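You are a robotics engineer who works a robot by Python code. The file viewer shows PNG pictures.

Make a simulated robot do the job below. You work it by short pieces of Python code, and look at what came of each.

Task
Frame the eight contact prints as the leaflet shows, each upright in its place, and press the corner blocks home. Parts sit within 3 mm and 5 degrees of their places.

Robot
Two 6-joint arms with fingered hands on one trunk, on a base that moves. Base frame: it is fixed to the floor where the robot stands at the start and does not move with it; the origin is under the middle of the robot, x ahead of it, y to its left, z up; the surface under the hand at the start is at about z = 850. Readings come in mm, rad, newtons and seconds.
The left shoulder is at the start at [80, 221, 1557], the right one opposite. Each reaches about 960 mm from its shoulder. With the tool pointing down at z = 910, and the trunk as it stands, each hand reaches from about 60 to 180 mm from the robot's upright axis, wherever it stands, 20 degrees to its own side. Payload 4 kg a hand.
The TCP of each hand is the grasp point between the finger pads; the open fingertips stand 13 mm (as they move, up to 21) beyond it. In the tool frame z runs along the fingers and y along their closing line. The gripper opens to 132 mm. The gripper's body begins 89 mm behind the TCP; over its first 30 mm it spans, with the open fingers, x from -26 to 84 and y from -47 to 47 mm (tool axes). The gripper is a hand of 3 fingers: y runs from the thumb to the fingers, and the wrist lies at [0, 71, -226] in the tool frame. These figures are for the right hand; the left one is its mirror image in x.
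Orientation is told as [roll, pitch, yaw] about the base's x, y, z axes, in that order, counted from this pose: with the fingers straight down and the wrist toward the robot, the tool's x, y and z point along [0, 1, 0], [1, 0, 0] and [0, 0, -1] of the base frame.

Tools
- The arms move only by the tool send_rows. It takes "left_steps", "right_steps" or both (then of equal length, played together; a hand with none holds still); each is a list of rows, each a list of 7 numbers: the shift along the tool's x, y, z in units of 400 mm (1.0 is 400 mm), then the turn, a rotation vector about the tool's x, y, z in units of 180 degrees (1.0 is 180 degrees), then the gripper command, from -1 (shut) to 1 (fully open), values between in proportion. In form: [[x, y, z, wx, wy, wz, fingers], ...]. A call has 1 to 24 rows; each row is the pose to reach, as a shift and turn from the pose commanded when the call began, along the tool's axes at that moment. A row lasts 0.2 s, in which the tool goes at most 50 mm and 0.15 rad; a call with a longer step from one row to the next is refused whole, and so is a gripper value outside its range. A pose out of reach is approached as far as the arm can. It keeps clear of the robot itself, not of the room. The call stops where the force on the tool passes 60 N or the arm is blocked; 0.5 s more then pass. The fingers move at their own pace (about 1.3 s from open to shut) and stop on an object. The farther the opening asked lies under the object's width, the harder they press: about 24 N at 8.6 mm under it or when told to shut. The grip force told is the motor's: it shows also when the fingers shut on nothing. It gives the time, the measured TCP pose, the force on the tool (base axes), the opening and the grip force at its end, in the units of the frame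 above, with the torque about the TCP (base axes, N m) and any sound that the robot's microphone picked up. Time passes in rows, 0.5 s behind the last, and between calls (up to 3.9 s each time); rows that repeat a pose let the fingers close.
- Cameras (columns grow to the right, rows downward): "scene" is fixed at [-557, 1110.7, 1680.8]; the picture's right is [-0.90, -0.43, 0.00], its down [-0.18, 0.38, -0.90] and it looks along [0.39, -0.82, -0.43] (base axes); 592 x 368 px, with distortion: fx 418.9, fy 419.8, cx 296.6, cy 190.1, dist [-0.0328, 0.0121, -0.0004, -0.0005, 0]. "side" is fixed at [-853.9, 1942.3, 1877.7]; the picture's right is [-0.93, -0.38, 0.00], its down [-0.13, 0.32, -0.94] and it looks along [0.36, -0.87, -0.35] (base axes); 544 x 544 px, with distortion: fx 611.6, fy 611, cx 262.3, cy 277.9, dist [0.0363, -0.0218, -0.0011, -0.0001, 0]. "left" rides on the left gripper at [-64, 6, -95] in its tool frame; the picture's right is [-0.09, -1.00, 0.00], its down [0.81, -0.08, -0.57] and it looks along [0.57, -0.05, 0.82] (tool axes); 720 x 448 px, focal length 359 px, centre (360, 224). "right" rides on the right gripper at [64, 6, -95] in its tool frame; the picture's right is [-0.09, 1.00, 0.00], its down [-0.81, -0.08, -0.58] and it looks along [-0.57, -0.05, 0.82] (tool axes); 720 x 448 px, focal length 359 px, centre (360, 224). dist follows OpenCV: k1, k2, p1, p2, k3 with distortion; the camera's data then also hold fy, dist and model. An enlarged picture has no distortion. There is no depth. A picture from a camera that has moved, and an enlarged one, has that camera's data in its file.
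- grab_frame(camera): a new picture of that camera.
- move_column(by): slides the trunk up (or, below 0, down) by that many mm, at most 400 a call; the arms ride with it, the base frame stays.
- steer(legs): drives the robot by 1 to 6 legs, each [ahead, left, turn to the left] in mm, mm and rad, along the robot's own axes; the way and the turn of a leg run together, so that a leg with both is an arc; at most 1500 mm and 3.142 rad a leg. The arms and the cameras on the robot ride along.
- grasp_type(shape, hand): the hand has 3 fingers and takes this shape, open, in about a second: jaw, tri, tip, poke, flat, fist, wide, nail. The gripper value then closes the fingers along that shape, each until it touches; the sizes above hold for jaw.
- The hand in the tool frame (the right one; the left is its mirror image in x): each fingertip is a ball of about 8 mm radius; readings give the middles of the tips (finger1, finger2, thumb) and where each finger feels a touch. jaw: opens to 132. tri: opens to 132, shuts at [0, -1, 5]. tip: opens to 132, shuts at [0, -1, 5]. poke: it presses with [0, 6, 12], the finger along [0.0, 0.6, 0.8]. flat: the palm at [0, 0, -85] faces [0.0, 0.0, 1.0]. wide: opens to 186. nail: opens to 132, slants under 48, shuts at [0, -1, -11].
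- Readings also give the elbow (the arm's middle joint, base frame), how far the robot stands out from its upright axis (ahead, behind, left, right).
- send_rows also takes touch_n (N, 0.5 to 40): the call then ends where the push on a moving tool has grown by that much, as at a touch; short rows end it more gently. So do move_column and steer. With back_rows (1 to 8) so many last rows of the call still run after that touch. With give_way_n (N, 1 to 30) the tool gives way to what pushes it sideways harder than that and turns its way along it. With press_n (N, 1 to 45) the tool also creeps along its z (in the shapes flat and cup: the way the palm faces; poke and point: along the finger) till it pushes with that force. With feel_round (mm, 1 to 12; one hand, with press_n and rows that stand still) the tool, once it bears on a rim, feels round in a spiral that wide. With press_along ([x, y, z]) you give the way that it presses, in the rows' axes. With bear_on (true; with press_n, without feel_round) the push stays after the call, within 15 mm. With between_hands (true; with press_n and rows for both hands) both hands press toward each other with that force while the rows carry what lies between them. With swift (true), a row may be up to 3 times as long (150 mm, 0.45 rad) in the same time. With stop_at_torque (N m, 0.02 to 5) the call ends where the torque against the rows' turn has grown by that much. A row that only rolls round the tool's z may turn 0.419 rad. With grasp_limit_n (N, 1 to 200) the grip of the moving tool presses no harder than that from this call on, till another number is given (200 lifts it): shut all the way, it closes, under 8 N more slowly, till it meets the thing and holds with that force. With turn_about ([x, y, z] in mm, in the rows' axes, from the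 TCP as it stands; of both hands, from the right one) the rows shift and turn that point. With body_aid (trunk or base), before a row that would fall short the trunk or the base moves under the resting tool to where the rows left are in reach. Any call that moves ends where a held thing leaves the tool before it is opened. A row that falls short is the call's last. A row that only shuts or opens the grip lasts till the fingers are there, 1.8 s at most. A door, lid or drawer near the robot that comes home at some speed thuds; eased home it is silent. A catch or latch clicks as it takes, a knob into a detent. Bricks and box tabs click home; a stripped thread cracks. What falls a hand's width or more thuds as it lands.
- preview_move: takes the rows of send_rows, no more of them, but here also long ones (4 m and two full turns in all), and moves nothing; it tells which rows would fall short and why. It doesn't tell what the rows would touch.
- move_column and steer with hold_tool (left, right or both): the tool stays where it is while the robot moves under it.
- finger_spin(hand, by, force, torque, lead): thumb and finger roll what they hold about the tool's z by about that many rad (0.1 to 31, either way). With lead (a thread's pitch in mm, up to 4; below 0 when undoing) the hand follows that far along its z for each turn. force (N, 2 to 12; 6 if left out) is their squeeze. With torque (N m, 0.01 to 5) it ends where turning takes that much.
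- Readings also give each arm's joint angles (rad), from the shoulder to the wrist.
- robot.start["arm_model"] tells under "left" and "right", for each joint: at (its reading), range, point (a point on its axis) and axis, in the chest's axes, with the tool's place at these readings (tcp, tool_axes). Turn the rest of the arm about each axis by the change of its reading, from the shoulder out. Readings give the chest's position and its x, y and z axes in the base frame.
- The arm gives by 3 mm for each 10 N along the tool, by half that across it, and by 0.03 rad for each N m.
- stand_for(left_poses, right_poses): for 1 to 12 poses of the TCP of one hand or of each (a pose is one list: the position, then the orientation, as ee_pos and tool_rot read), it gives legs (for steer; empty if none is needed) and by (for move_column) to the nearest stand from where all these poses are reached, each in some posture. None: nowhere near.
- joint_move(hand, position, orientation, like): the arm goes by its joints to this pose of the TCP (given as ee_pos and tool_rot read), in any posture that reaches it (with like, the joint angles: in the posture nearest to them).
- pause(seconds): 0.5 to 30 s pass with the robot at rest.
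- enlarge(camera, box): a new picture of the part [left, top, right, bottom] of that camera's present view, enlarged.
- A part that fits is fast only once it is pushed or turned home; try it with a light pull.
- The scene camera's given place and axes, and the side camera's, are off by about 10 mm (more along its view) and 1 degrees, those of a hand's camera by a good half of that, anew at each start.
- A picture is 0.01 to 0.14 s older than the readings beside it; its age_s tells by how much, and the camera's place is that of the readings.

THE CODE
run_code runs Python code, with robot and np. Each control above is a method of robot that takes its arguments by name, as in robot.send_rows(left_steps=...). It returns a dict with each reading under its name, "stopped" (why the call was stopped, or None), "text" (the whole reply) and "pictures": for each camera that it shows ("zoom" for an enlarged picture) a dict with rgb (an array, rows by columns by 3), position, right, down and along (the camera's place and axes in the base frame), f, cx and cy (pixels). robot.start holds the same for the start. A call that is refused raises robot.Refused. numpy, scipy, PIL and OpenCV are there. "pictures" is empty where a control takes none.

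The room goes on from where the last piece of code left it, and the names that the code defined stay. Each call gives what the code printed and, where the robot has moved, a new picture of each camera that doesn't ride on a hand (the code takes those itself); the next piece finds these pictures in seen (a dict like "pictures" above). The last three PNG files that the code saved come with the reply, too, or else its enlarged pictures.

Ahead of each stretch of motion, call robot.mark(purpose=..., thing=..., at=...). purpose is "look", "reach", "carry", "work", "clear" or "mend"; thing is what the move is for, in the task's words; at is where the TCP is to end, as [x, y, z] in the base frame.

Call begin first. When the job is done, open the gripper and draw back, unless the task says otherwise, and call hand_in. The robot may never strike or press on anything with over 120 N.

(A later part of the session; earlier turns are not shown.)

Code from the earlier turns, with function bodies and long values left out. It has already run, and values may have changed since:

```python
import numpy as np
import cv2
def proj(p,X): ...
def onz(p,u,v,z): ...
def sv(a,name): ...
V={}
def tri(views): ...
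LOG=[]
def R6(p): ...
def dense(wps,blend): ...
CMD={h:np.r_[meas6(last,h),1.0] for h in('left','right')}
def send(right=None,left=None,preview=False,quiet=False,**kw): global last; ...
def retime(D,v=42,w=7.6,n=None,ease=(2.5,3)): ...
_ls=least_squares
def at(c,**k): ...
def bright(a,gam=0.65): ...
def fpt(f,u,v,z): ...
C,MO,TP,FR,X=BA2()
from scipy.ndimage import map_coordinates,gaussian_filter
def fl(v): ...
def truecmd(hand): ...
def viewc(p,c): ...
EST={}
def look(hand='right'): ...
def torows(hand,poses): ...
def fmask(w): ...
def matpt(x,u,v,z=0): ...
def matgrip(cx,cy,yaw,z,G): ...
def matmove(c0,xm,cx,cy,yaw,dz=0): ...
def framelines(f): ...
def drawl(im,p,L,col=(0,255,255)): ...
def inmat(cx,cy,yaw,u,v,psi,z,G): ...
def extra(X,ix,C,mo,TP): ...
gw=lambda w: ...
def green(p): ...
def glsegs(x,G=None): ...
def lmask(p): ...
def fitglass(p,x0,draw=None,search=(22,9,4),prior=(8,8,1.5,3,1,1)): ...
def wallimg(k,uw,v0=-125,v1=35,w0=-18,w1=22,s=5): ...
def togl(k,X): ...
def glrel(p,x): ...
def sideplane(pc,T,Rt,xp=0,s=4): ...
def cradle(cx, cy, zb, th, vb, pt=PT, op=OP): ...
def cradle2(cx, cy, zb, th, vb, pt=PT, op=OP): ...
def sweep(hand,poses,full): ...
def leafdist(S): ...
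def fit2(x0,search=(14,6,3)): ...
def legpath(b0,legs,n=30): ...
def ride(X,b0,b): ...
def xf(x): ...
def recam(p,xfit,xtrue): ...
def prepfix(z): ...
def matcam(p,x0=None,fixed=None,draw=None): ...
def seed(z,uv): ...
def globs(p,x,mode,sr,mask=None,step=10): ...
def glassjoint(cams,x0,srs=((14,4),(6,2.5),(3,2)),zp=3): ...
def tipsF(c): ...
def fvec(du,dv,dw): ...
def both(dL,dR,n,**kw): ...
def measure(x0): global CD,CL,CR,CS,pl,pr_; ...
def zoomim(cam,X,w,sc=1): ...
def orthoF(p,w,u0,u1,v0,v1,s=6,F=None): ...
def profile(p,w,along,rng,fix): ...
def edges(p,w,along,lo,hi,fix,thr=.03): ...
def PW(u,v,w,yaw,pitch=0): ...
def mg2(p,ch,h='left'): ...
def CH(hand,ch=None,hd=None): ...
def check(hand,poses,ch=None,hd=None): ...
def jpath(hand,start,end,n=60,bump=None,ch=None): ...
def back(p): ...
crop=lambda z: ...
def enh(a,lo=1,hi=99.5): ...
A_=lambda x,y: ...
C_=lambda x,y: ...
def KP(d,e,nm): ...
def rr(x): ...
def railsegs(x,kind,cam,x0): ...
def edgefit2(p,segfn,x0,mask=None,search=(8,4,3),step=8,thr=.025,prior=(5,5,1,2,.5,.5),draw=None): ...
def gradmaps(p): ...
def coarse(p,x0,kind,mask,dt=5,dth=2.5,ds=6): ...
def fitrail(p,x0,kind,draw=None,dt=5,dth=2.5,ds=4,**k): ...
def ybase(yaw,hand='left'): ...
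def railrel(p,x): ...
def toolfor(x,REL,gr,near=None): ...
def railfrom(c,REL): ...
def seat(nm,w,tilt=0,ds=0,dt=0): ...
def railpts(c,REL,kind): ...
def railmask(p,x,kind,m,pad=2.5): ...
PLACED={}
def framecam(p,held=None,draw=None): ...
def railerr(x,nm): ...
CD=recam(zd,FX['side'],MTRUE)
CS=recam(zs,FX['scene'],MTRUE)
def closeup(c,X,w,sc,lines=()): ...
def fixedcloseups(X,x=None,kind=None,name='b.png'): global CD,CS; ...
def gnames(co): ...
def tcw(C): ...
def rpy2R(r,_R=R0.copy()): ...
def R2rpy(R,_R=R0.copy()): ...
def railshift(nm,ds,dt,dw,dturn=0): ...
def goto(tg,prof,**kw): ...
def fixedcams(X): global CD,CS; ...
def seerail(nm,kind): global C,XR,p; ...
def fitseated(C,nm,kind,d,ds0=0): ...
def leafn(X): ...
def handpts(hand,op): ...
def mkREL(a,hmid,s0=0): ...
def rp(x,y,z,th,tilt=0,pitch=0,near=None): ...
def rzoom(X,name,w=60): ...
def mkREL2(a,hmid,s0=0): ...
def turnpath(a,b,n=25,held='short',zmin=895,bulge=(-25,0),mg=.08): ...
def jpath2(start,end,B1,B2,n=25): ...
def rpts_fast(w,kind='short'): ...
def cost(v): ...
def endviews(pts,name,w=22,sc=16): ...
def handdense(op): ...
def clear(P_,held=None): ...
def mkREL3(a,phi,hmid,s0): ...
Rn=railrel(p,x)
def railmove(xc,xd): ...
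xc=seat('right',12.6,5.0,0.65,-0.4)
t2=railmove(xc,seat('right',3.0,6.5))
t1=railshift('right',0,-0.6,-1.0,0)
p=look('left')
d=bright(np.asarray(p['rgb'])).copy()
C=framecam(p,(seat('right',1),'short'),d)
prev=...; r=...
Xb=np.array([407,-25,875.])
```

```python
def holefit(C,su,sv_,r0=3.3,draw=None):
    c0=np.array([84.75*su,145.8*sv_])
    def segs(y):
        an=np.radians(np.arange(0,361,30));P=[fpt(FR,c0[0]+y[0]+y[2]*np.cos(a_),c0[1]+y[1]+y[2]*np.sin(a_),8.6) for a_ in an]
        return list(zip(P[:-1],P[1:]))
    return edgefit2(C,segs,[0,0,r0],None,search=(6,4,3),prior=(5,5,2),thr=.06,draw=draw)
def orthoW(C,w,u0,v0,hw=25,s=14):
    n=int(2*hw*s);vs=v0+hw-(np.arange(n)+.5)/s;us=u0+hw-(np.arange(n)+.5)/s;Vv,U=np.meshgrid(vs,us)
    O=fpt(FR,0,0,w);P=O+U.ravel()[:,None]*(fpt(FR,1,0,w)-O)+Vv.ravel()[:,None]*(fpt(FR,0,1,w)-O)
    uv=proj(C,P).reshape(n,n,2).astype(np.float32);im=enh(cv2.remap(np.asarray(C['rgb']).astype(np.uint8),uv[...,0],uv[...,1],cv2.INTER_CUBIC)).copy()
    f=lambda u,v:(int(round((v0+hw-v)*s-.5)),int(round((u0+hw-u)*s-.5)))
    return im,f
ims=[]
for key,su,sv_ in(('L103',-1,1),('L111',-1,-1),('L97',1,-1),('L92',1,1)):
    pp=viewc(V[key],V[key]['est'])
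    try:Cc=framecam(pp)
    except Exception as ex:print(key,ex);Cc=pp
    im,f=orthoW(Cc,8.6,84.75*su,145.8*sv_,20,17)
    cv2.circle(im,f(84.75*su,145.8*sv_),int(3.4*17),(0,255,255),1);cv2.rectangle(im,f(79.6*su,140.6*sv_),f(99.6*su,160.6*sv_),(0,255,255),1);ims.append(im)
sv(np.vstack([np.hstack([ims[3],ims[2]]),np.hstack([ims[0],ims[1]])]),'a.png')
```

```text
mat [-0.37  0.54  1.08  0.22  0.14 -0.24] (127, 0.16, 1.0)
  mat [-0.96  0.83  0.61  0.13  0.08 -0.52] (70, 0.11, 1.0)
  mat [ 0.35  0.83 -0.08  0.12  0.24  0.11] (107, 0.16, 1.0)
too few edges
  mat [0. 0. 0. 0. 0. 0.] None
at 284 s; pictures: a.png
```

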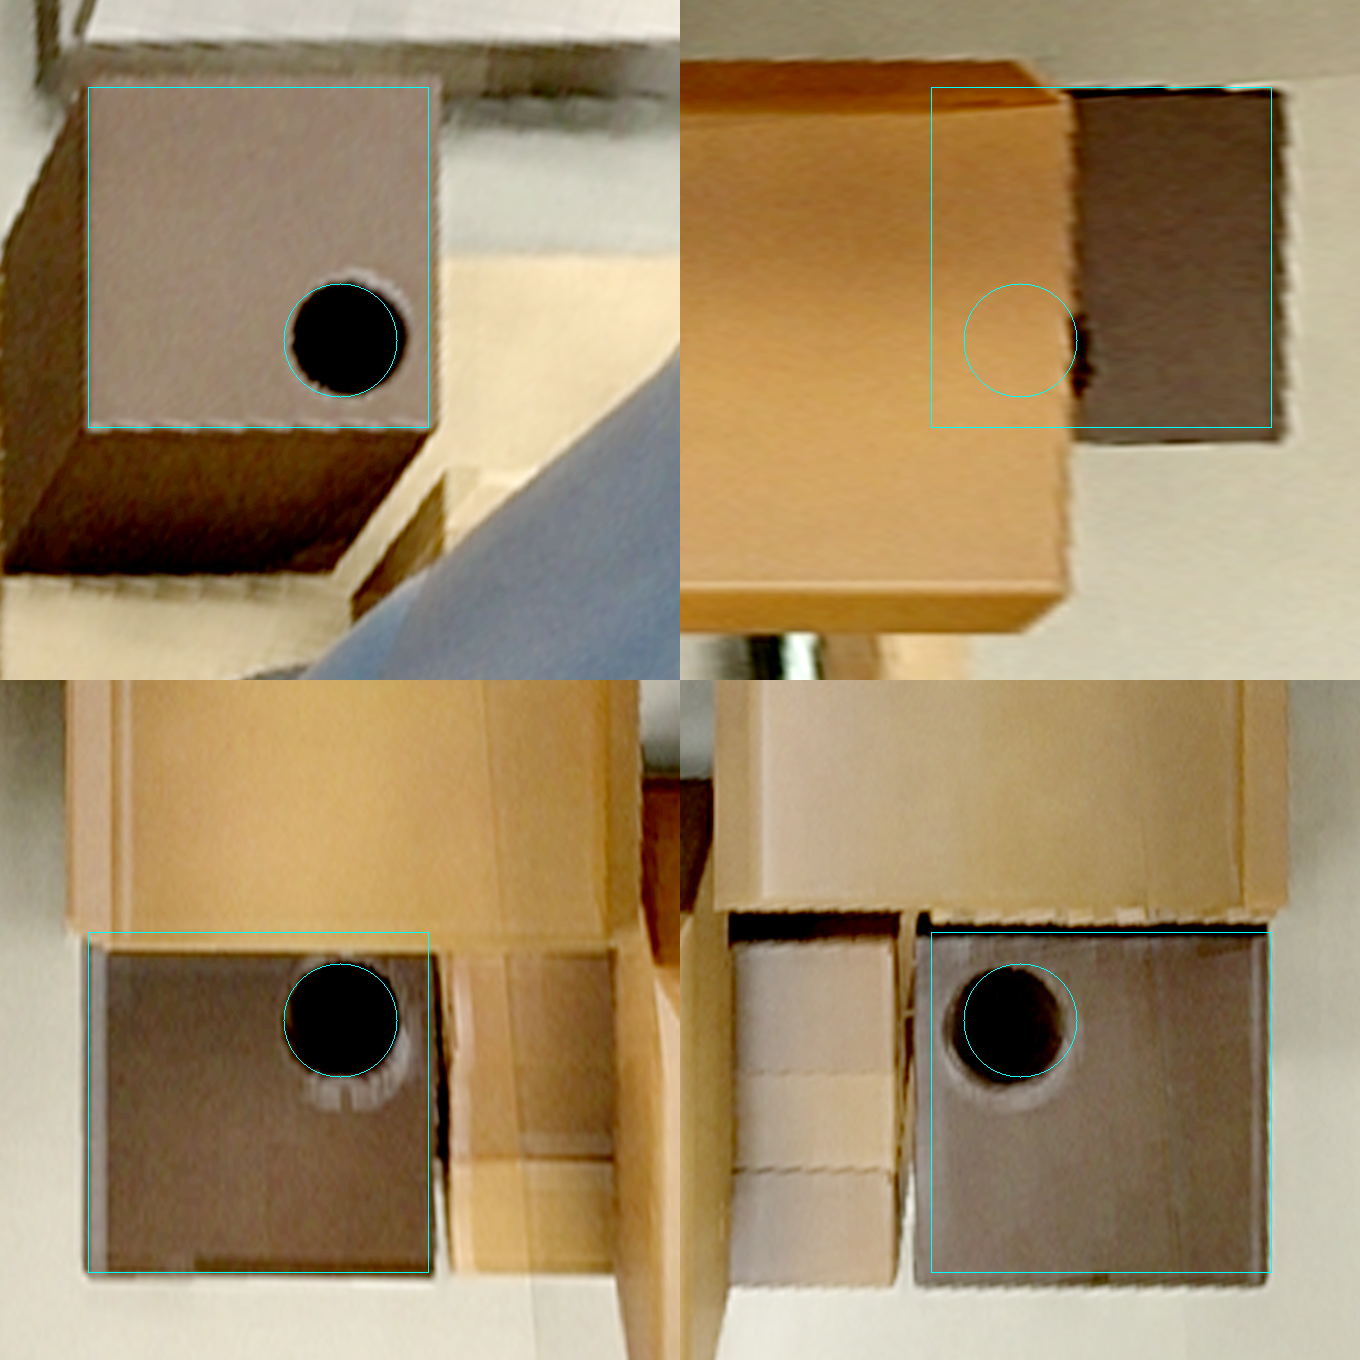

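```python
BD={'a':15.25,'h':13.3}
def blksegs(x,cam,x0,a=None,h=None,toponly=False):
    a=a or BD['a'];h=h or BD['h'];R0_,t0=xf(x0);c_=R0_.T@(np.array(cam['position'])-t0);R,t_=xf(x);S=[]
    seg=lambda p_,q_:S.append((t_+R@np.array(p_,float),t_+R@np.array(q_,float)))
    cs=[(1,1),(-1,1),(-1,-1),(1,-1)];ns=[(0,1),(-1,0),(0,-1),(1,0)];D_=np.linalg.norm(c_)
    vis=[(c_[0]*n[0]+c_[1]*n[1]-a)/D_>.1 for n in ns]
    for i in range(4):
        p_,q_=cs[i],cs[(i+1)%4];seg((p_[0]*a,p_[1]*a,h),(q_[0]*a,q_[1]*a,h))
    if not toponly:
        for i in range(4):
            p_,q_=cs[i],cs[(i+1)%4]
            if vis[i]:seg((p_[0]*a,p_[1]*a,0),(q_[0]*a,q_[1]*a,0))
            if vis[i] or vis[i-1]:seg((p_[0]*a,p_[1]*a,0),(p_[0]*a,p_[1]*a,h))
    return S
BL={'FL':[436.5,0,-12],'FR':[432.5,-56,-5],'NL':[382,5,-5],'NR':[377,-50.5,-5]}
fixedcams(np.array([407,-25,875.]))
dd=enh(np.asarray(CD['rgb'])).copy();BX={}
for k,v in BL.items():
    x0=np.array([v[0],v[1],869.9,v[2],0,0])
    y,info=edgefit2(CD,lambda y:blksegs(np.r_[y[:2],869.9,y[2],0,0],CD,x0,y[3],y[4]),[v[0],v[1],v[2],15.25,13.3],None,search=(4,3,2),prior=(5,5,10,.5,1),draw=dd)
    print(k,np.round(y,2),info);BX[k]=np.r_[y[:2],869.9,y[2],0,0]
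u,v=proj(CD,[407,-25,875.])[0].astype(int);sv(cv2.resize(dd[v-55:v+55,u-100:u+100],None,fx=7,fy=7,interpolation=cv2.INTER_CUBIC),'a.png')
pp=viewc(V['L103'],V['L103']['est']);Cc=framecam(pp);d=bright(np.asarray(pp['rgb'])).copy()
x0=BX['NR']
y,info=edgefit2(Cc,lambda y:blksegs(np.r_[y[:3],y[3],0,0],Cc,x0,y[4],y[5]),[*x0[:4],15.25,13.3],lmask(Cc),search=(10,6,3,2),prior=(5,5,1,10,.5,1),draw=d);print(np.round(y,2),info)
sv(cv2.resize(d[600:896,200:650],None,fx=3,fy=3,interpolation=cv2.INTER_CUBIC),'b.png')
```

```text
FL [434.39   3.1   -2.9   15.27  14.02] [(0, 10, 0.0), (1, 10, -0.1), (2, 10, -0.3), (3, 10, -0.0), (4, 10, -0.1), (5, 9, 0.0), (6, 10, 0.0), (7, 8, -0.1), (8, 9, 0.2)]
FR [429.86 -52.73  -3.23  15.27  13.59] [(0, 10, 0.0), (1, 10, 0.1), (2, 8, 0.9), (3, 7, 0.3), (4, 10, -0.2), (5, 9, 0.1), (6, 10, -0.1), (7, 8, -0.2), (8, 9, 0.1)]
NL [379.61   8.1   -4.53  15.4   13.91] [(0, 10, -0.0), (1, 9, 0.0), (2, 9, -0.1), (3, 9, -0.3), (4, 10, -0.1), (5, 9, -0.1), (6, 10, -0.1), (7, 8, 0.1), (8, 9, -0.4)]
NR [374.87 -47.31  -3.65  15.35  13.97] [(0, 10, -0.2), (1, 10, -0.1), (2, 9, -1.3), (3, 7, -0.4), (4, 10, -0.1), (5, 9, -0.0), (6, 10, -0.1), (7, 8, -0.1), (8, 8, 0.2)]
  mat [-0.37  0.54  1.08  0.22  0.14 -0.24] (127, 0.16, 1.0)
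[376.31 -47.9  869.87   8.22  15.46  13.02] [(0, 3, 0.4), (1, 5, 0.1), (2, 3, 0.1), (3, 3, -0.3), (5, 3, 0.5), (6, 9, 0.2), (7, 4, -0.1), (8, 2, 0.1)]
at 284 s; pictures: a.png, b.png
```

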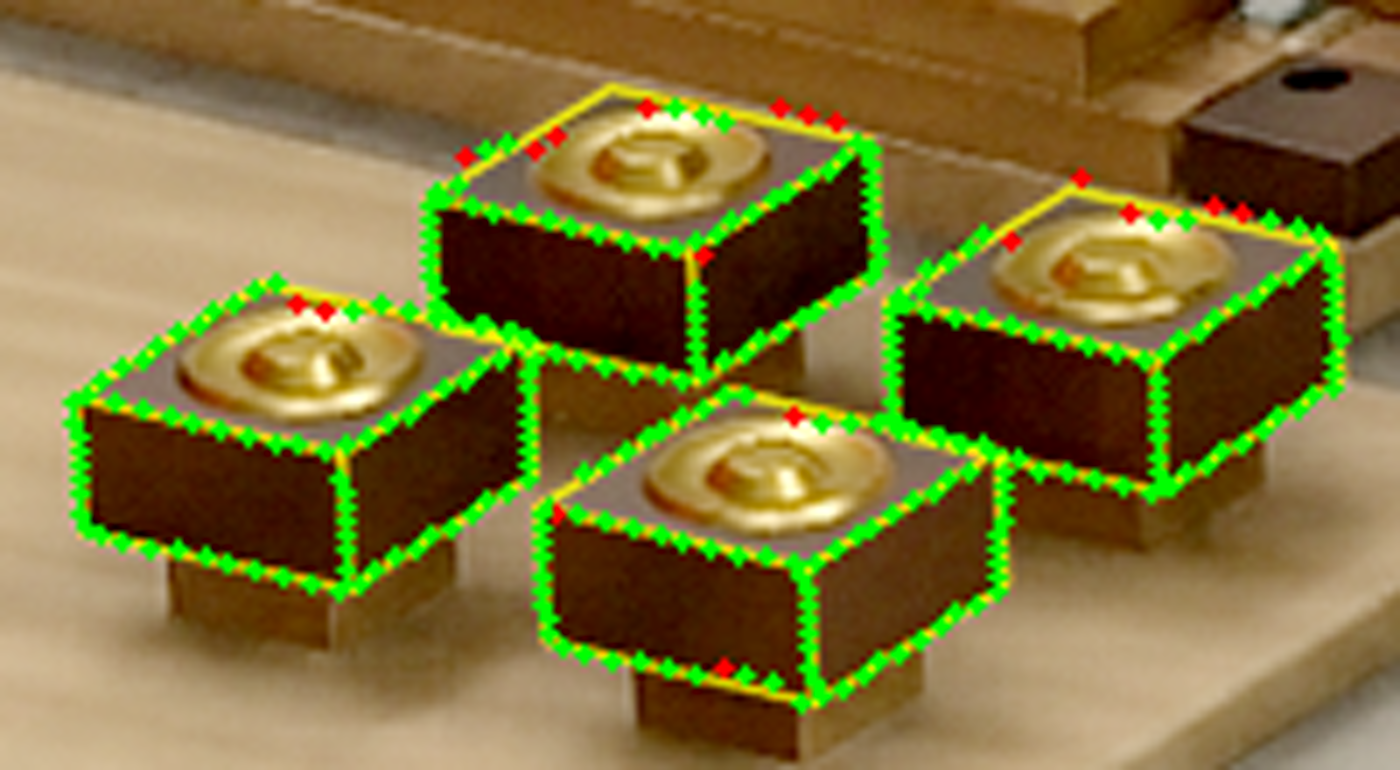

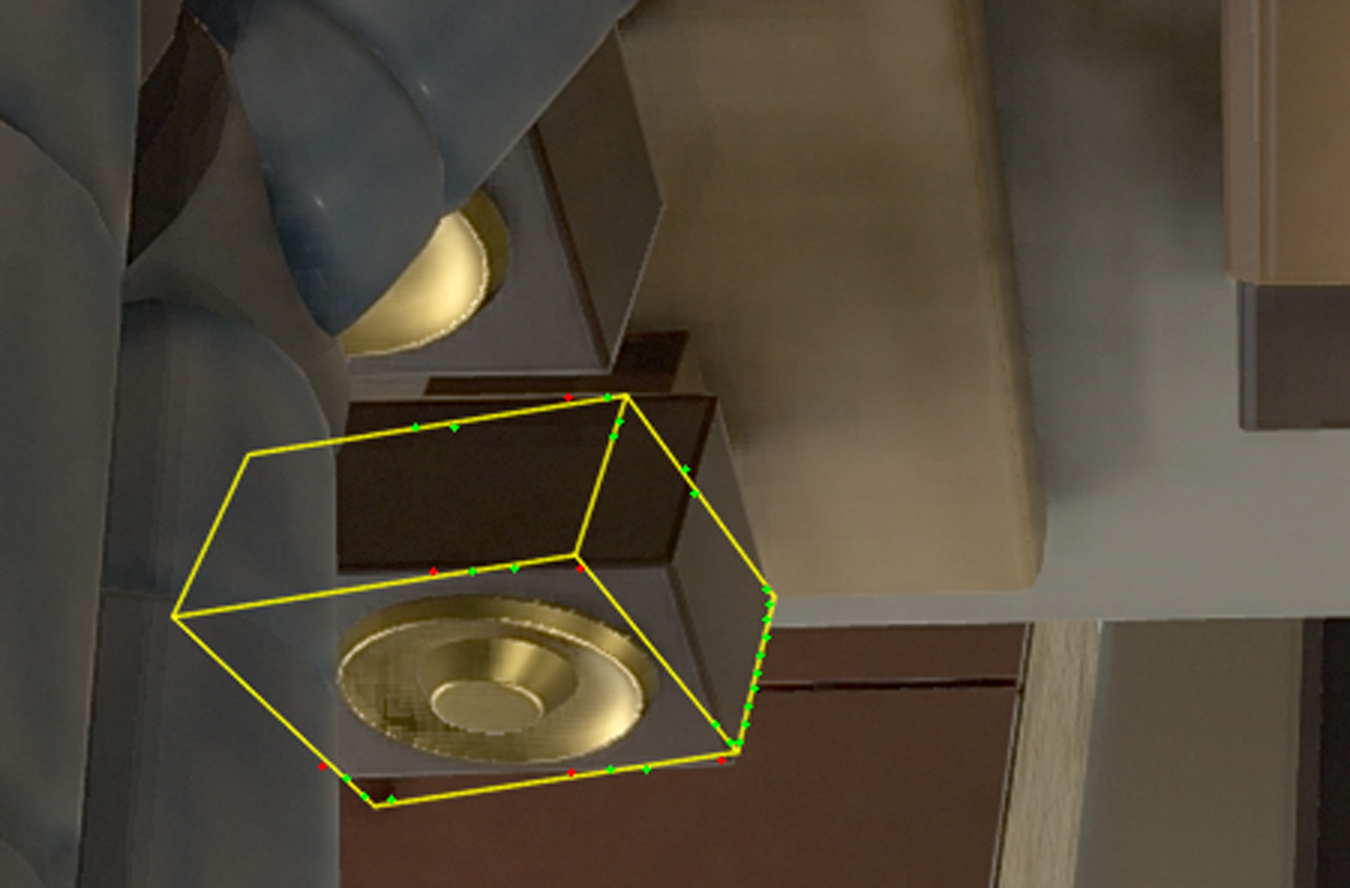

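```python
d=bright(np.asarray(pp['rgb'])).copy()
x0=np.array([377,-51.3,871.2,-5,0,0])
y,info=edgefit2(Cc,lambda y:blksegs(np.r_[y[:3],y[3],0,0],Cc,x0,y[4],y[5]),[*x0[:4],15.3,13.8],lmask(Cc),search=(6,4,3,2),prior=(5,5,1,3,.3,1),draw=d);print(np.round(y,2),info)
x0=np.array([432,-56.5,871.2,-5,0,0])
y2,info=edgefit2(Cc,lambda y:blksegs(np.r_[y[:3],y[3],0,0],Cc,x0,y[4],y[5]),[*x0[:4],15.3,13.8],lmask(Cc),search=(6,4,3,2),prior=(5,5,1,3,.3,1),draw=d);print(np.round(y2,2),info)
sv(cv2.resize(d[600:896,200:650],None,fx=3,fy=3,interpolation=cv2.INTER_CUBIC),'b.png')
X=tri([(Cc,proj(Cc,y[:3])[0]),(CD,proj(CD,BX['NR'][:3])[0])]);print(X)
```

```text
[377.71 -51.7  870.78  -4.2   14.62  13.94] [(0, 2, -0.8), (1, 1, -1.8), (2, 8, -1.2), (3, 5, 1.0), (4, 2, 0.9), (5, 8, -1.1), (6, 9, -0.6), (7, 7, 0.5), (8, 9, -0.6)]
[433.67 -56.61 871.18  -6.98  15.29  14.37] [(1, 6, -0.4), (2, 8, -0.6), (5, 7, 0.0), (6, 9, -1.5)]
[375.81306944 -50.17317242 869.02891861]
at 284 s; pictures: b.png
```

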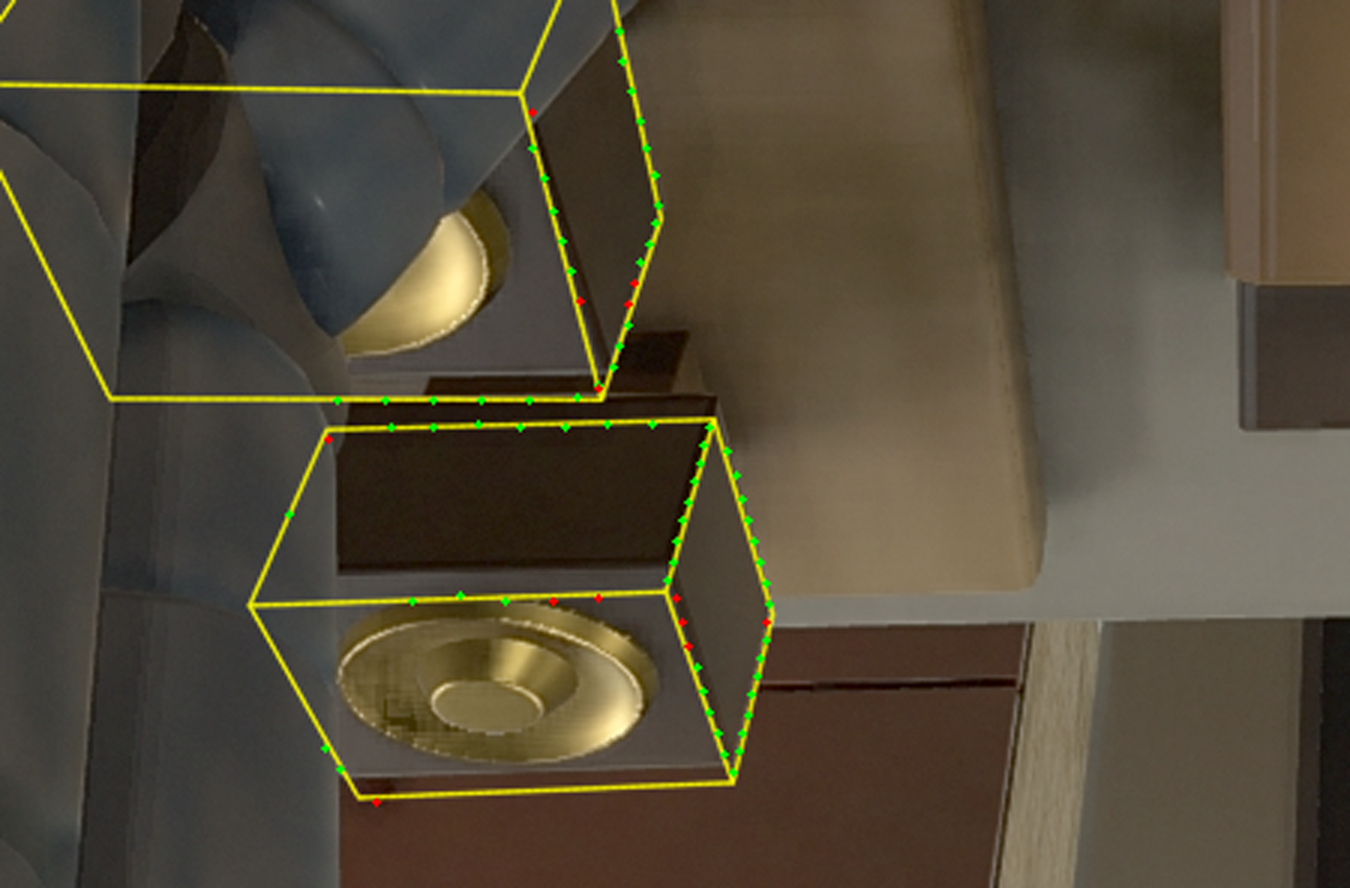

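```python
obs=np.array([[422.3,790],[445.7,854],[438.3,732.3],[455.7,798.7]])-.33
def corners(y):
    x=np.r_[y[:4],0,0];a_,h=y[4:6];return np.array([matpt(x,*v) for v in((a_,-a_,h),(-a_,-a_,h),(a_,-a_,0),(-a_,-a_,0))])
sref=proj(CD,corners(np.r_[BX['NR'][:4],15.35,13.97]))
s=_ls(lambda y:np.r_[(proj(Cc,corners(y))-obs).ravel(),(proj(CD,corners(y))-sref).ravel()*1.5,(y[3]+5)/1],[377,-51,870,-5,15.3,13.8]);print(np.round(s.x,2),np.round(s.fun,1))
s=_ls(lambda y:np.r_[(proj(Cc,corners(y))-obs).ravel(),(y[4]-15.25)/.05],[377,-51,870,-5,15.3,13.8]);print(np.round(s.x,2),np.round(s.fun,1))
for k in BX:
    q=onz(CD,*proj(CD,BX[k][:3])[0],871.2);print(k,np.round(q,1))
```

```text
[376.79 -50.43 868.44  -4.5   15.13  14.06] [-0.2 -1.  -1.4  0.6 -0.2 -0.1  1.8  0.5  0.8 -0.2 -0.6 -0.   0.8 -0.  -0.6  0.1  0.5]
[372.63 -48.71 865.87  -4.46  15.25  14.42] [ 0.  -0.5 -1.6  0.1 -0.   0.5  1.7 -0.1 -0. ]
FL [432.6   5.6 871.2]
FR [428.1 -50.2 871.2]
NL [377.9  10.6 871.2]
NR [373.2 -44.8 871.2]
at 284 s; pictures: none, as the robot has not moved
```

```python
BD={'a':15.2,'h':14.0}
for k in BX:BX[k]=np.r_[BX[k][:2]+[1.9,-2.8],868.5,-4.6,0,0]
def mkB(hmid=11.6,roll=0):
    a=np.radians(roll);s_=np.array([-1.,0,0]);t_=np.array([0,np.cos(a),np.sin(a)]);Rr=np.stack([s_,t_,np.cross(s_,t_)],1)
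    return Rr,np.array([0,-0.1,4.3])-Rr@[0,0,hmid]
RB=mkB()
CORN={'NR':(-1,-1),'FR':(1,-1),'FL':(1,1),'NL':(-1,1)}
def cseat(k,w,tilt=0,du=0,dv=0,pin=7):
    su,sv_=CORN[k];x=np.array([*fpt(FR,84.75*su+du,145.8*sv_+dv,w-pin),FR['th'],-sv_*tilt,0]);x[:3]=matpt(x,0,0,pin);return x
for k in BX:
    q=toolfor(BX[k],RB,gw(38),85);print('pick',k,np.round(q[:6],1),check('left',[q,at(q,z=q[2]+25)]))
for k in CORN:
    q=toolfor(cseat(k,15.5,7),RB,gw(38),85);q2=toolfor(cseat(k,8.6,0),RB,gw(10),85);q2[2]+=14
    print('place',k,np.round(q[:6],1),check('left',[q,at(q,z=q[2]+20),q2]),clear([q,at(q,z=q[2]+20),q2]))
```

```text
pick FL [436.3   0.4 884.4   0.    0.   85.4] 0.2/1.85 0.14/1.91
pick FR [431.8 -55.4 884.4   0.    0.   85.4] 0.29/1.84 0.23/1.9
pick NL [381.5   5.4 884.4   0.    0.   85.4] 0.18/2.0 0.13/2.06
pick NR [376.8 -50.  884.4   0.    0.   85.4] 0.29/1.99 0.24/2.05
place NR [ 368.4 -417.3  893.1    0.    -7.    84.2] 0.59/1.24 0.56/1.3 0.63/1.35 [(164, 876), (174, 896), (169, 885)]
place FR [ 537.  -434.2  893.1    0.    -7.    84.2] -0.35/None -0.27/None 0.34/0.38 [(17, 876), (27, 896), (22, 885)]
place FL [ 566.8 -138.5  893.1   -0.     7.    84.2] 0.44/1.31 0.4/1.36 0.42/1.33 [(20, 875), (30, 895), (23, 885)]
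place NL [ 398.2 -121.6  893.1   -0.     7.    84.2] 0.39/1.89 0.35/1.94 0.36/1.92 [(166, 875), (176, 895), (169, 885)]
at 284 s; pictures: none, as the robot has not moved
```

```python
c=CMD['left'].copy()
gb=toolfor(BX['FL'],RB,gw(39),85)
hv=at(gb,z=902)
w1=c.copy();w1[:3]-=R6(c)[:,2]*26
w2=at(hv,y=-60,z=911)
P_=retime(dense([c,w1,w2,hv],[10,25]),v=42,w=6,ease=(3.5,4));print(len(P_),clear(P_));print(check('left',P_))
robot.mark(purpose='reach',thing='corner block',at=[float(v) for v in gb[:3]])
r=send(left=list(P_),quiet=True);print(r['stopped'],r['left_contact_force'],r['left_gripper_width'])
if r['stopped']:truecmd('left')
def bcoarse(p,x0,mask,d=3,dth=4,toponly=False):
    gx_,gy_=gradmaps(p);H,W=gx_.shape;R0_,t0=xf(x0);P0=[];N_=[]
    for A,B in blksegs(x0,p,x0,toponly=toponly):
        Z=np.linspace(A,B,14)[1:-1];q=proj(p,Z);q2=proj(p,Z+(B-A)*.01);tn=(q2-q)/np.linalg.norm(q2-q,axis=1)[:,None]
        ok=(q.min(1)>5)&(q[:,0]<W-5)&(q[:,1]<H-5);ok[ok]&=mask[q[ok,1].astype(int),q[ok,0].astype(int)]==0
        P0+=list((Z[ok]-t0)@R0_);N_+=list(np.stack([-tn[ok,1],tn[ok,0]],-1))
    P0=np.array(P0);N_=np.array(N_);best=(-1,None)
    for b in np.arange(-dth,dth+.01,1):
        x=x0.copy();x[3]+=b;R=xf(x)[0]
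        for a1 in np.arange(-d,d+.01,.3):
            for a2 in np.arange(-d,d+.01,.3):
                t_=t0+R0_@[a1,a2,0];q=proj(p,t_+P0@R.T).T[::-1]
                sc=np.sqrt(np.abs(map_coordinates(gx_,q,order=1)*N_[:,0]+map_coordinates(gy_,q,order=1)*N_[:,1])).mean()
                if sc>best[0]:best=(sc,np.r_[t_,x[3:]])
    return best[1]
def fitblk(p,x0,draw=None,d=3,dth=4,prior=(3,3,1.5,3,.3,.3),mask=None):
    m=lmask(p) if mask is None else mask;x1=bcoarse(p,np.array(x0,float),m,d,dth)
    return edgefit2(p,lambda y:blksegs(y,p,x0),x1,m,search=(4,3,2.5),prior=prior,draw=draw)
p=look('left');d=bright(np.asarray(p['rgb'])).copy()
for k in BX:
    try:
        x,info=fitblk(p,BX[k],d);print(k,np.round(x,2),info)
        if k=='FL':XK=x
    except Exception as ex:print(k,ex)
Rn=railrel(p,XK);sv(d,'a.png')
```

```text
15 [(118, 871), (127, 888), (131, 892), (132, 892), (134, 893), (136, 894), (138, 894), (140, 895), (142, 895), (144, 896), (149, 896), (160, 893), (172, 890), (180, 888), (183, 887)]
0.71/1.09 0.69/1.14 0.7/1.26 0.67/1.4 0.61/1.52 0.56/1.61 0.5/1.69 0.45/1.76 0.39/1.82 0.33/1.86 0.27/1.88 0.22/1.89 0.18/1.89 0.16/1.89 0.16/1.89
left meas-cmd [-0.3   1.5   0.2   0.    0.   -0.26]
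None [0.3, 0.5, 0.1] 38.7
L112 read-cmd [-0.3  1.5  0.2] [ 0.   0.  -4.5] cam-cmd [-3.2  2.1 -0.7] [ 0.1  3.1 -2.3]
FL [437.13   1.74 870.71  -4.04   0.09  -1.07] [(0, 10, -0.2), (1, 7, 3.1), (2, 10, -0.1), (3, 10, 0.2), (4, 9, -0.4), (5, 10, 0.6), (6, 9, 0.5)]
FR [432.13 -52.72 870.67  -4.42  -0.58  -0.17] [(0, 4, -0.5), (2, 7, 0.0), (3, 8, 0.2), (4, 6, 0.4), (5, 9, -0.1), (7, 10, 0.0), (8, 9, 0.1)]
NL [382.86   6.83 870.24  -4.93  -0.01  -0.49] [(0, 10, -0.1), (1, 10, 0.3), (2, 10, -0.2), (3, 10, 0.1), (4, 9, -0.1), (5, 10, 0.0), (6, 9, 0.1)]
NR [376.8  -48.43 869.26  -4.58   0.98   0.01] [(0, 9, 0.3), (1, 10, 0.6), (2, 2, -0.1), (3, 6, -1.1), (4, 9, 0.2), (5, 9, -0.3), (6, 9, -0.4), (7, 1, -0.4)]
tips in rail frame [[10.5, 28.4, 26.0], [-13.5, 28.7, 26.2], [-1.6, -29.3, 27.1]] rail in tool [-2.45 -0.08 31.06] s axis [-0.9997  0.0129 -0.0201] t axis [ 0.0129  0.9999 -0.0017]
at 288 s; pictures: scene, side, a.png
```

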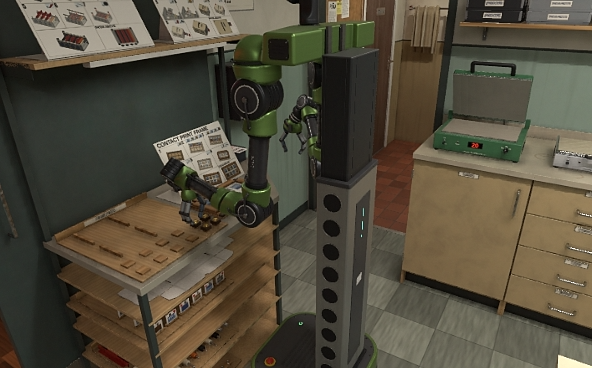

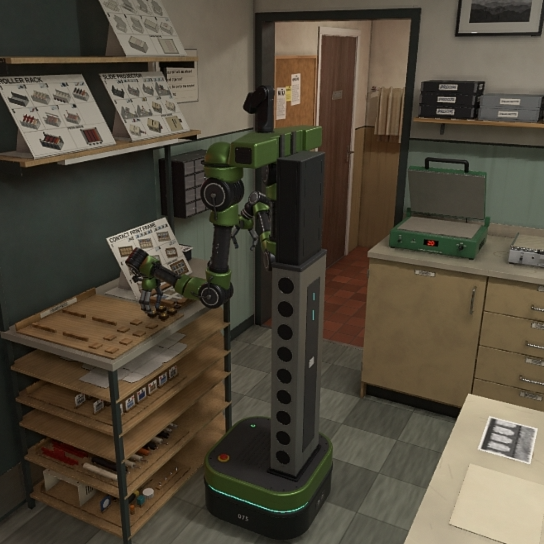

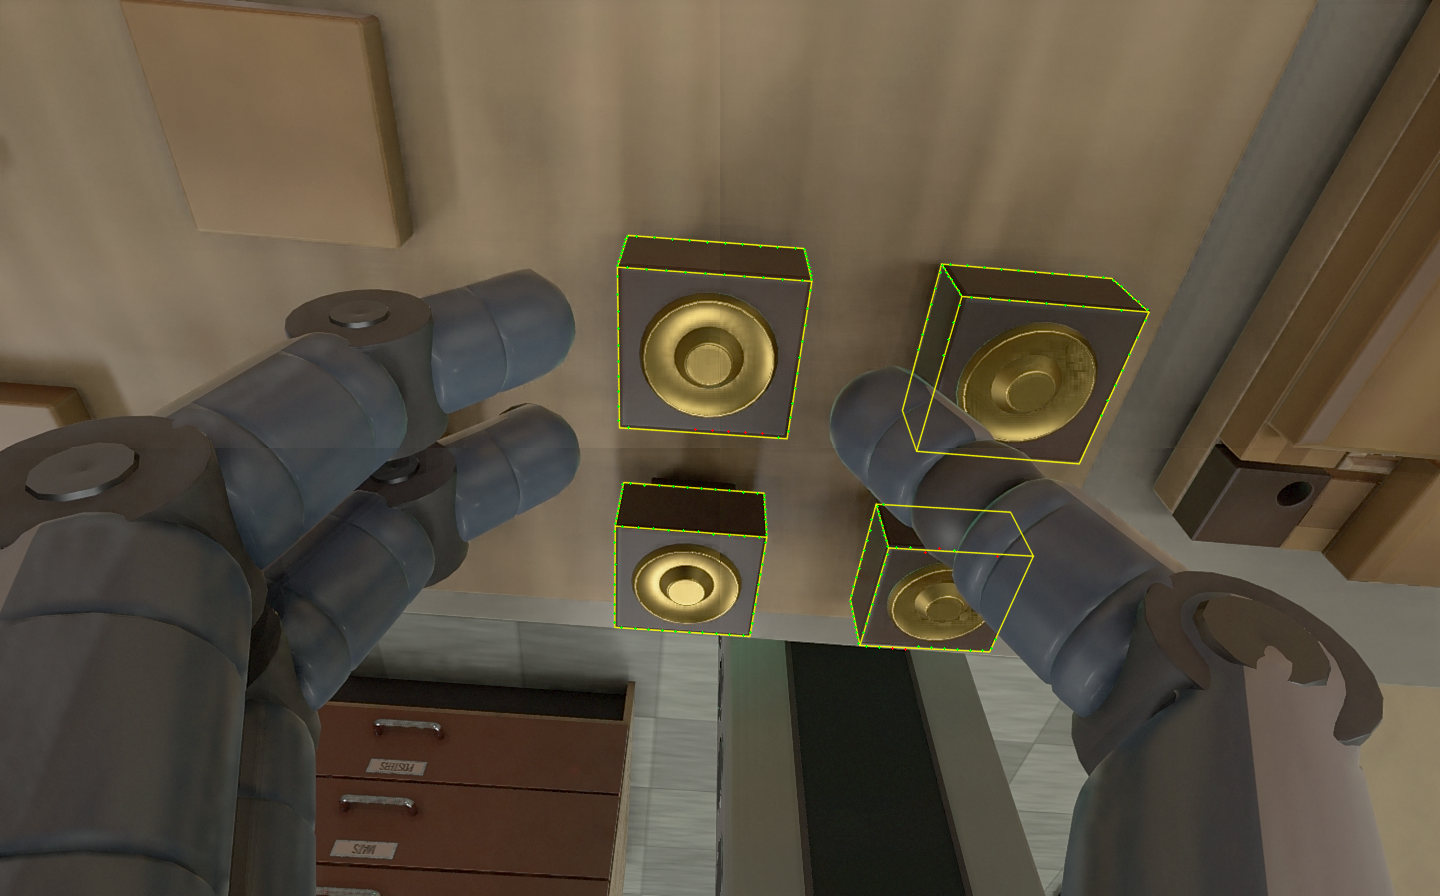

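```python
BD={'a':15.35,'h':14.1}
BXH={}
for k in BX:
    x0=BX[k].copy();x0[2]=869.2;x0[1]+=1
    x,info=fitblk(p,x0,None,d=2,dth=2,prior=(3,3,1,3,.1,.1));print(k,np.round(x,2));BXH[k]=x
XK=BXH['FL'].copy();XK[4:]=0
RB=mkB(11.5,2.5)
gb=toolfor(XK,RB,gw(38),85);c=CMD['left'].copy()
off=EST['left'][:3]-c[:3];print(off)
tg=gb.copy();tg[:3]-=off*[.8,.8,0];tg[:3]+=xf(XK)[0]@[0,1.2,0.6];print(np.round(tg,1))
t0=at(tg,z=c[2]-2)
r=send(left=[t0]+[t0+(tg-t0)*s_ for s_ in(.25,.58,.85,1)],touch_n=4,quiet=True);print(r['stopped'],r['left_contact_force'],r['left_gripper_width'])
if r['stopped']:truecmd('left')
p=look('left');d=bright(np.asarray(p['rgb'])).copy()
x,info=fitblk(p,XK,d,d=2,dth=2,prior=(3,3,1,3,.1,.1));print(np.round(x,2),info);XK2=x
Rn=railrel(p,x);sv(d,'a.png')
fixedcloseups(np.array([436,5,880.]))
```

```text
FL [436.49   1.76 869.57  -4.06   0.01  -0.62]
FR [431.6  -53.04 869.74  -4.51  -0.06  -0.03]
NL [381.68   6.92 869.07  -4.93   0.    -0.1 ]
NR [375.39 -49.06 868.06  -4.66   0.17  -0.01]
[-1.56240686  1.62043387 -0.22542542]
[437.8   1.6 886.    0.   -2.5  85.9  -0.6]
left meas-cmd [-0.02  0.73  0.13  0.23  0.09 -0.17]
None [0.5, -0.1, 0.2] 37.0
L113 read-cmd [-0.   0.7  0.1] [-1.3  4.1 -2.7] cam-cmd [-0.7  1.3  0.2] [-0.7  3.6 -0.3]
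[437.2    1.1  869.44  -4.17   0.01  -0.93] [(0, 10, 0.1), (1, 6, 1.0), (2, 5, 0.0), (3, 10, 0.4), (4, 9, -0.4), (5, 10, 0.5), (6, 9, 0.4)]
tips in rail frame [[12.5, 28.7, 11.0], [-11.6, 27.9, 13.7], [-0.0, -26.2, 11.5]] rail in tool [ 0.12 -2.09 16.6 ] s axis [-0.9998  0.0003 -0.0195] t axis [-0.0005  0.9991  0.0423]
at 289 s; pictures: scene, side, a.png, b.png
```

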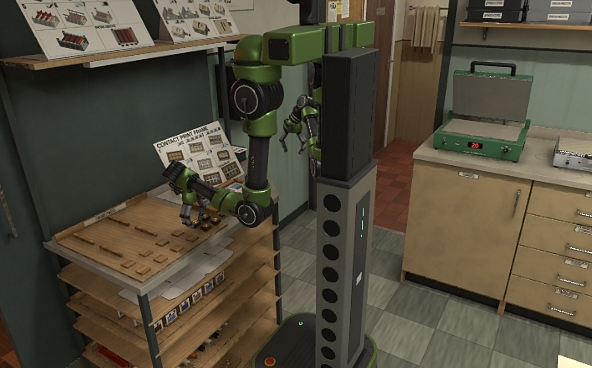

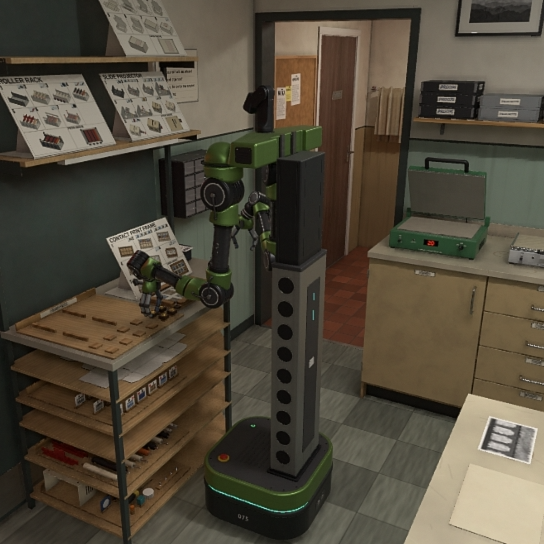

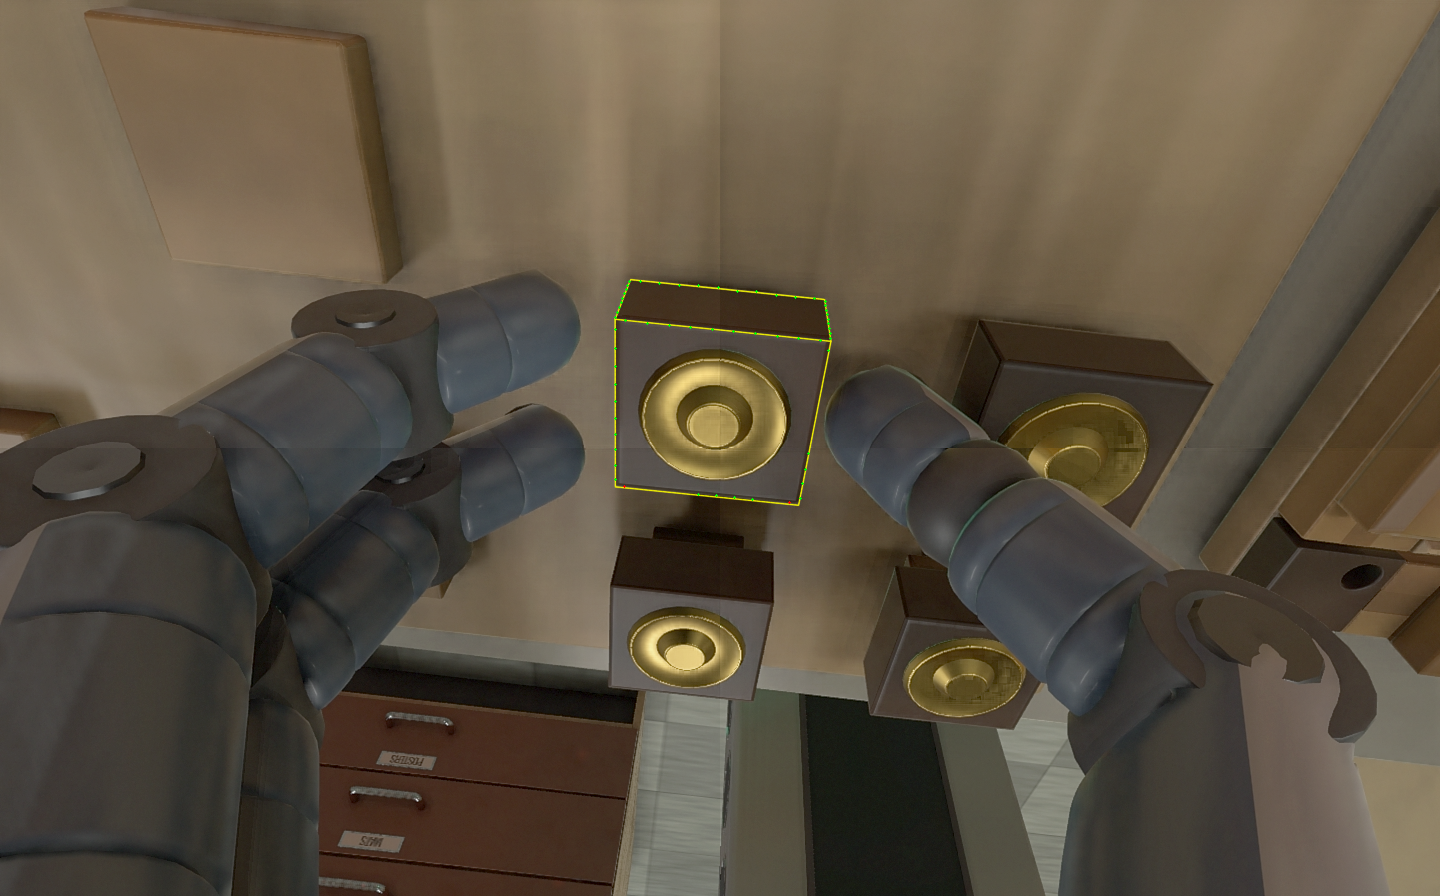

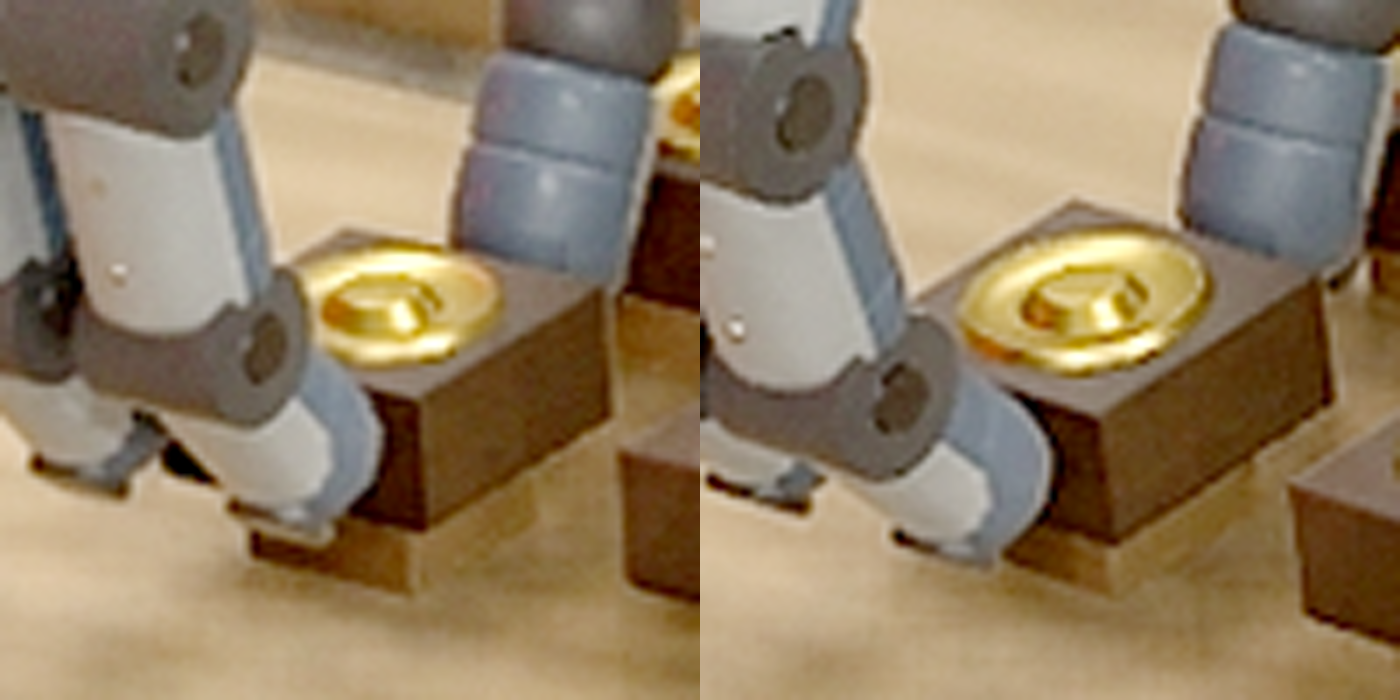

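```python
c=CMD['left'].copy();c2=c.copy();c2[:3]+=R6(c)@[0,-1.2,0]+[0,0,-1.3]
r=send(left=[at(c2,g=gw(37)),at(c2,g=gw(33)),at(c2,g=gw(15))],grasp_limit_n=11,quiet=True);print(r['stopped'],r['left_contact_force'],r['left_gripper_width'],r['left_grip_force'])
if r['stopped']:truecmd('left')
p=look('left');d=bright(np.asarray(p['rgb'])).copy()
XK=XK2.copy();XK[4:]=0
x,info=fitblk(p,XK,d,d=2,dth=2,prior=(3,3,1,3,.3,.3));print(np.round(x,2),info);XK2=x
Rn=railrel(p,x);sv(d,'a.png')
def ballh(Rn):
    return [round(float((np.array(v)-Rn[1])@Rn[0][:,2]),1) for v in([-12,22,4.8],[12,22,4.8],[0,-22,3.8])]
print('ball h',ballh(Rn))
fixedcloseups(np.array([436,5,880.]))
```

```text
left meas-cmd [ 1.17 -0.17  1.38  0.23  0.09 -0.17]
None [0.2, -0.8, -0.1] 28.2 10.7
L114 read-cmd [ 1.2 -0.2  1.4] [-1.3  4.1 -2.7] cam-cmd [-2.1  1.3  2. ] [0.7 3.7 1. ]
[436.43   1.23 869.69  -4.56  -0.13  -1.08] [(0, 1, -2.2), (1, 9, 1.9), (2, 3, -0.2), (3, 8, 0.1), (5, 10, 0.3), (6, 9, 0.1)]
tips in rail frame [[12.9, 21.7, 11.3], [-11.3, 22.1, 12.8], [1.3, -22.6, 12.2]] rail in tool [ 0.87 -0.43 16.47] s axis [-0.9997 -0.007  -0.0227] t axis [-0.008   0.9989  0.0454]
ball h [12.4, 12.9, 11.7]
at 291 s; pictures: scene, side, a.png, b.png
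```

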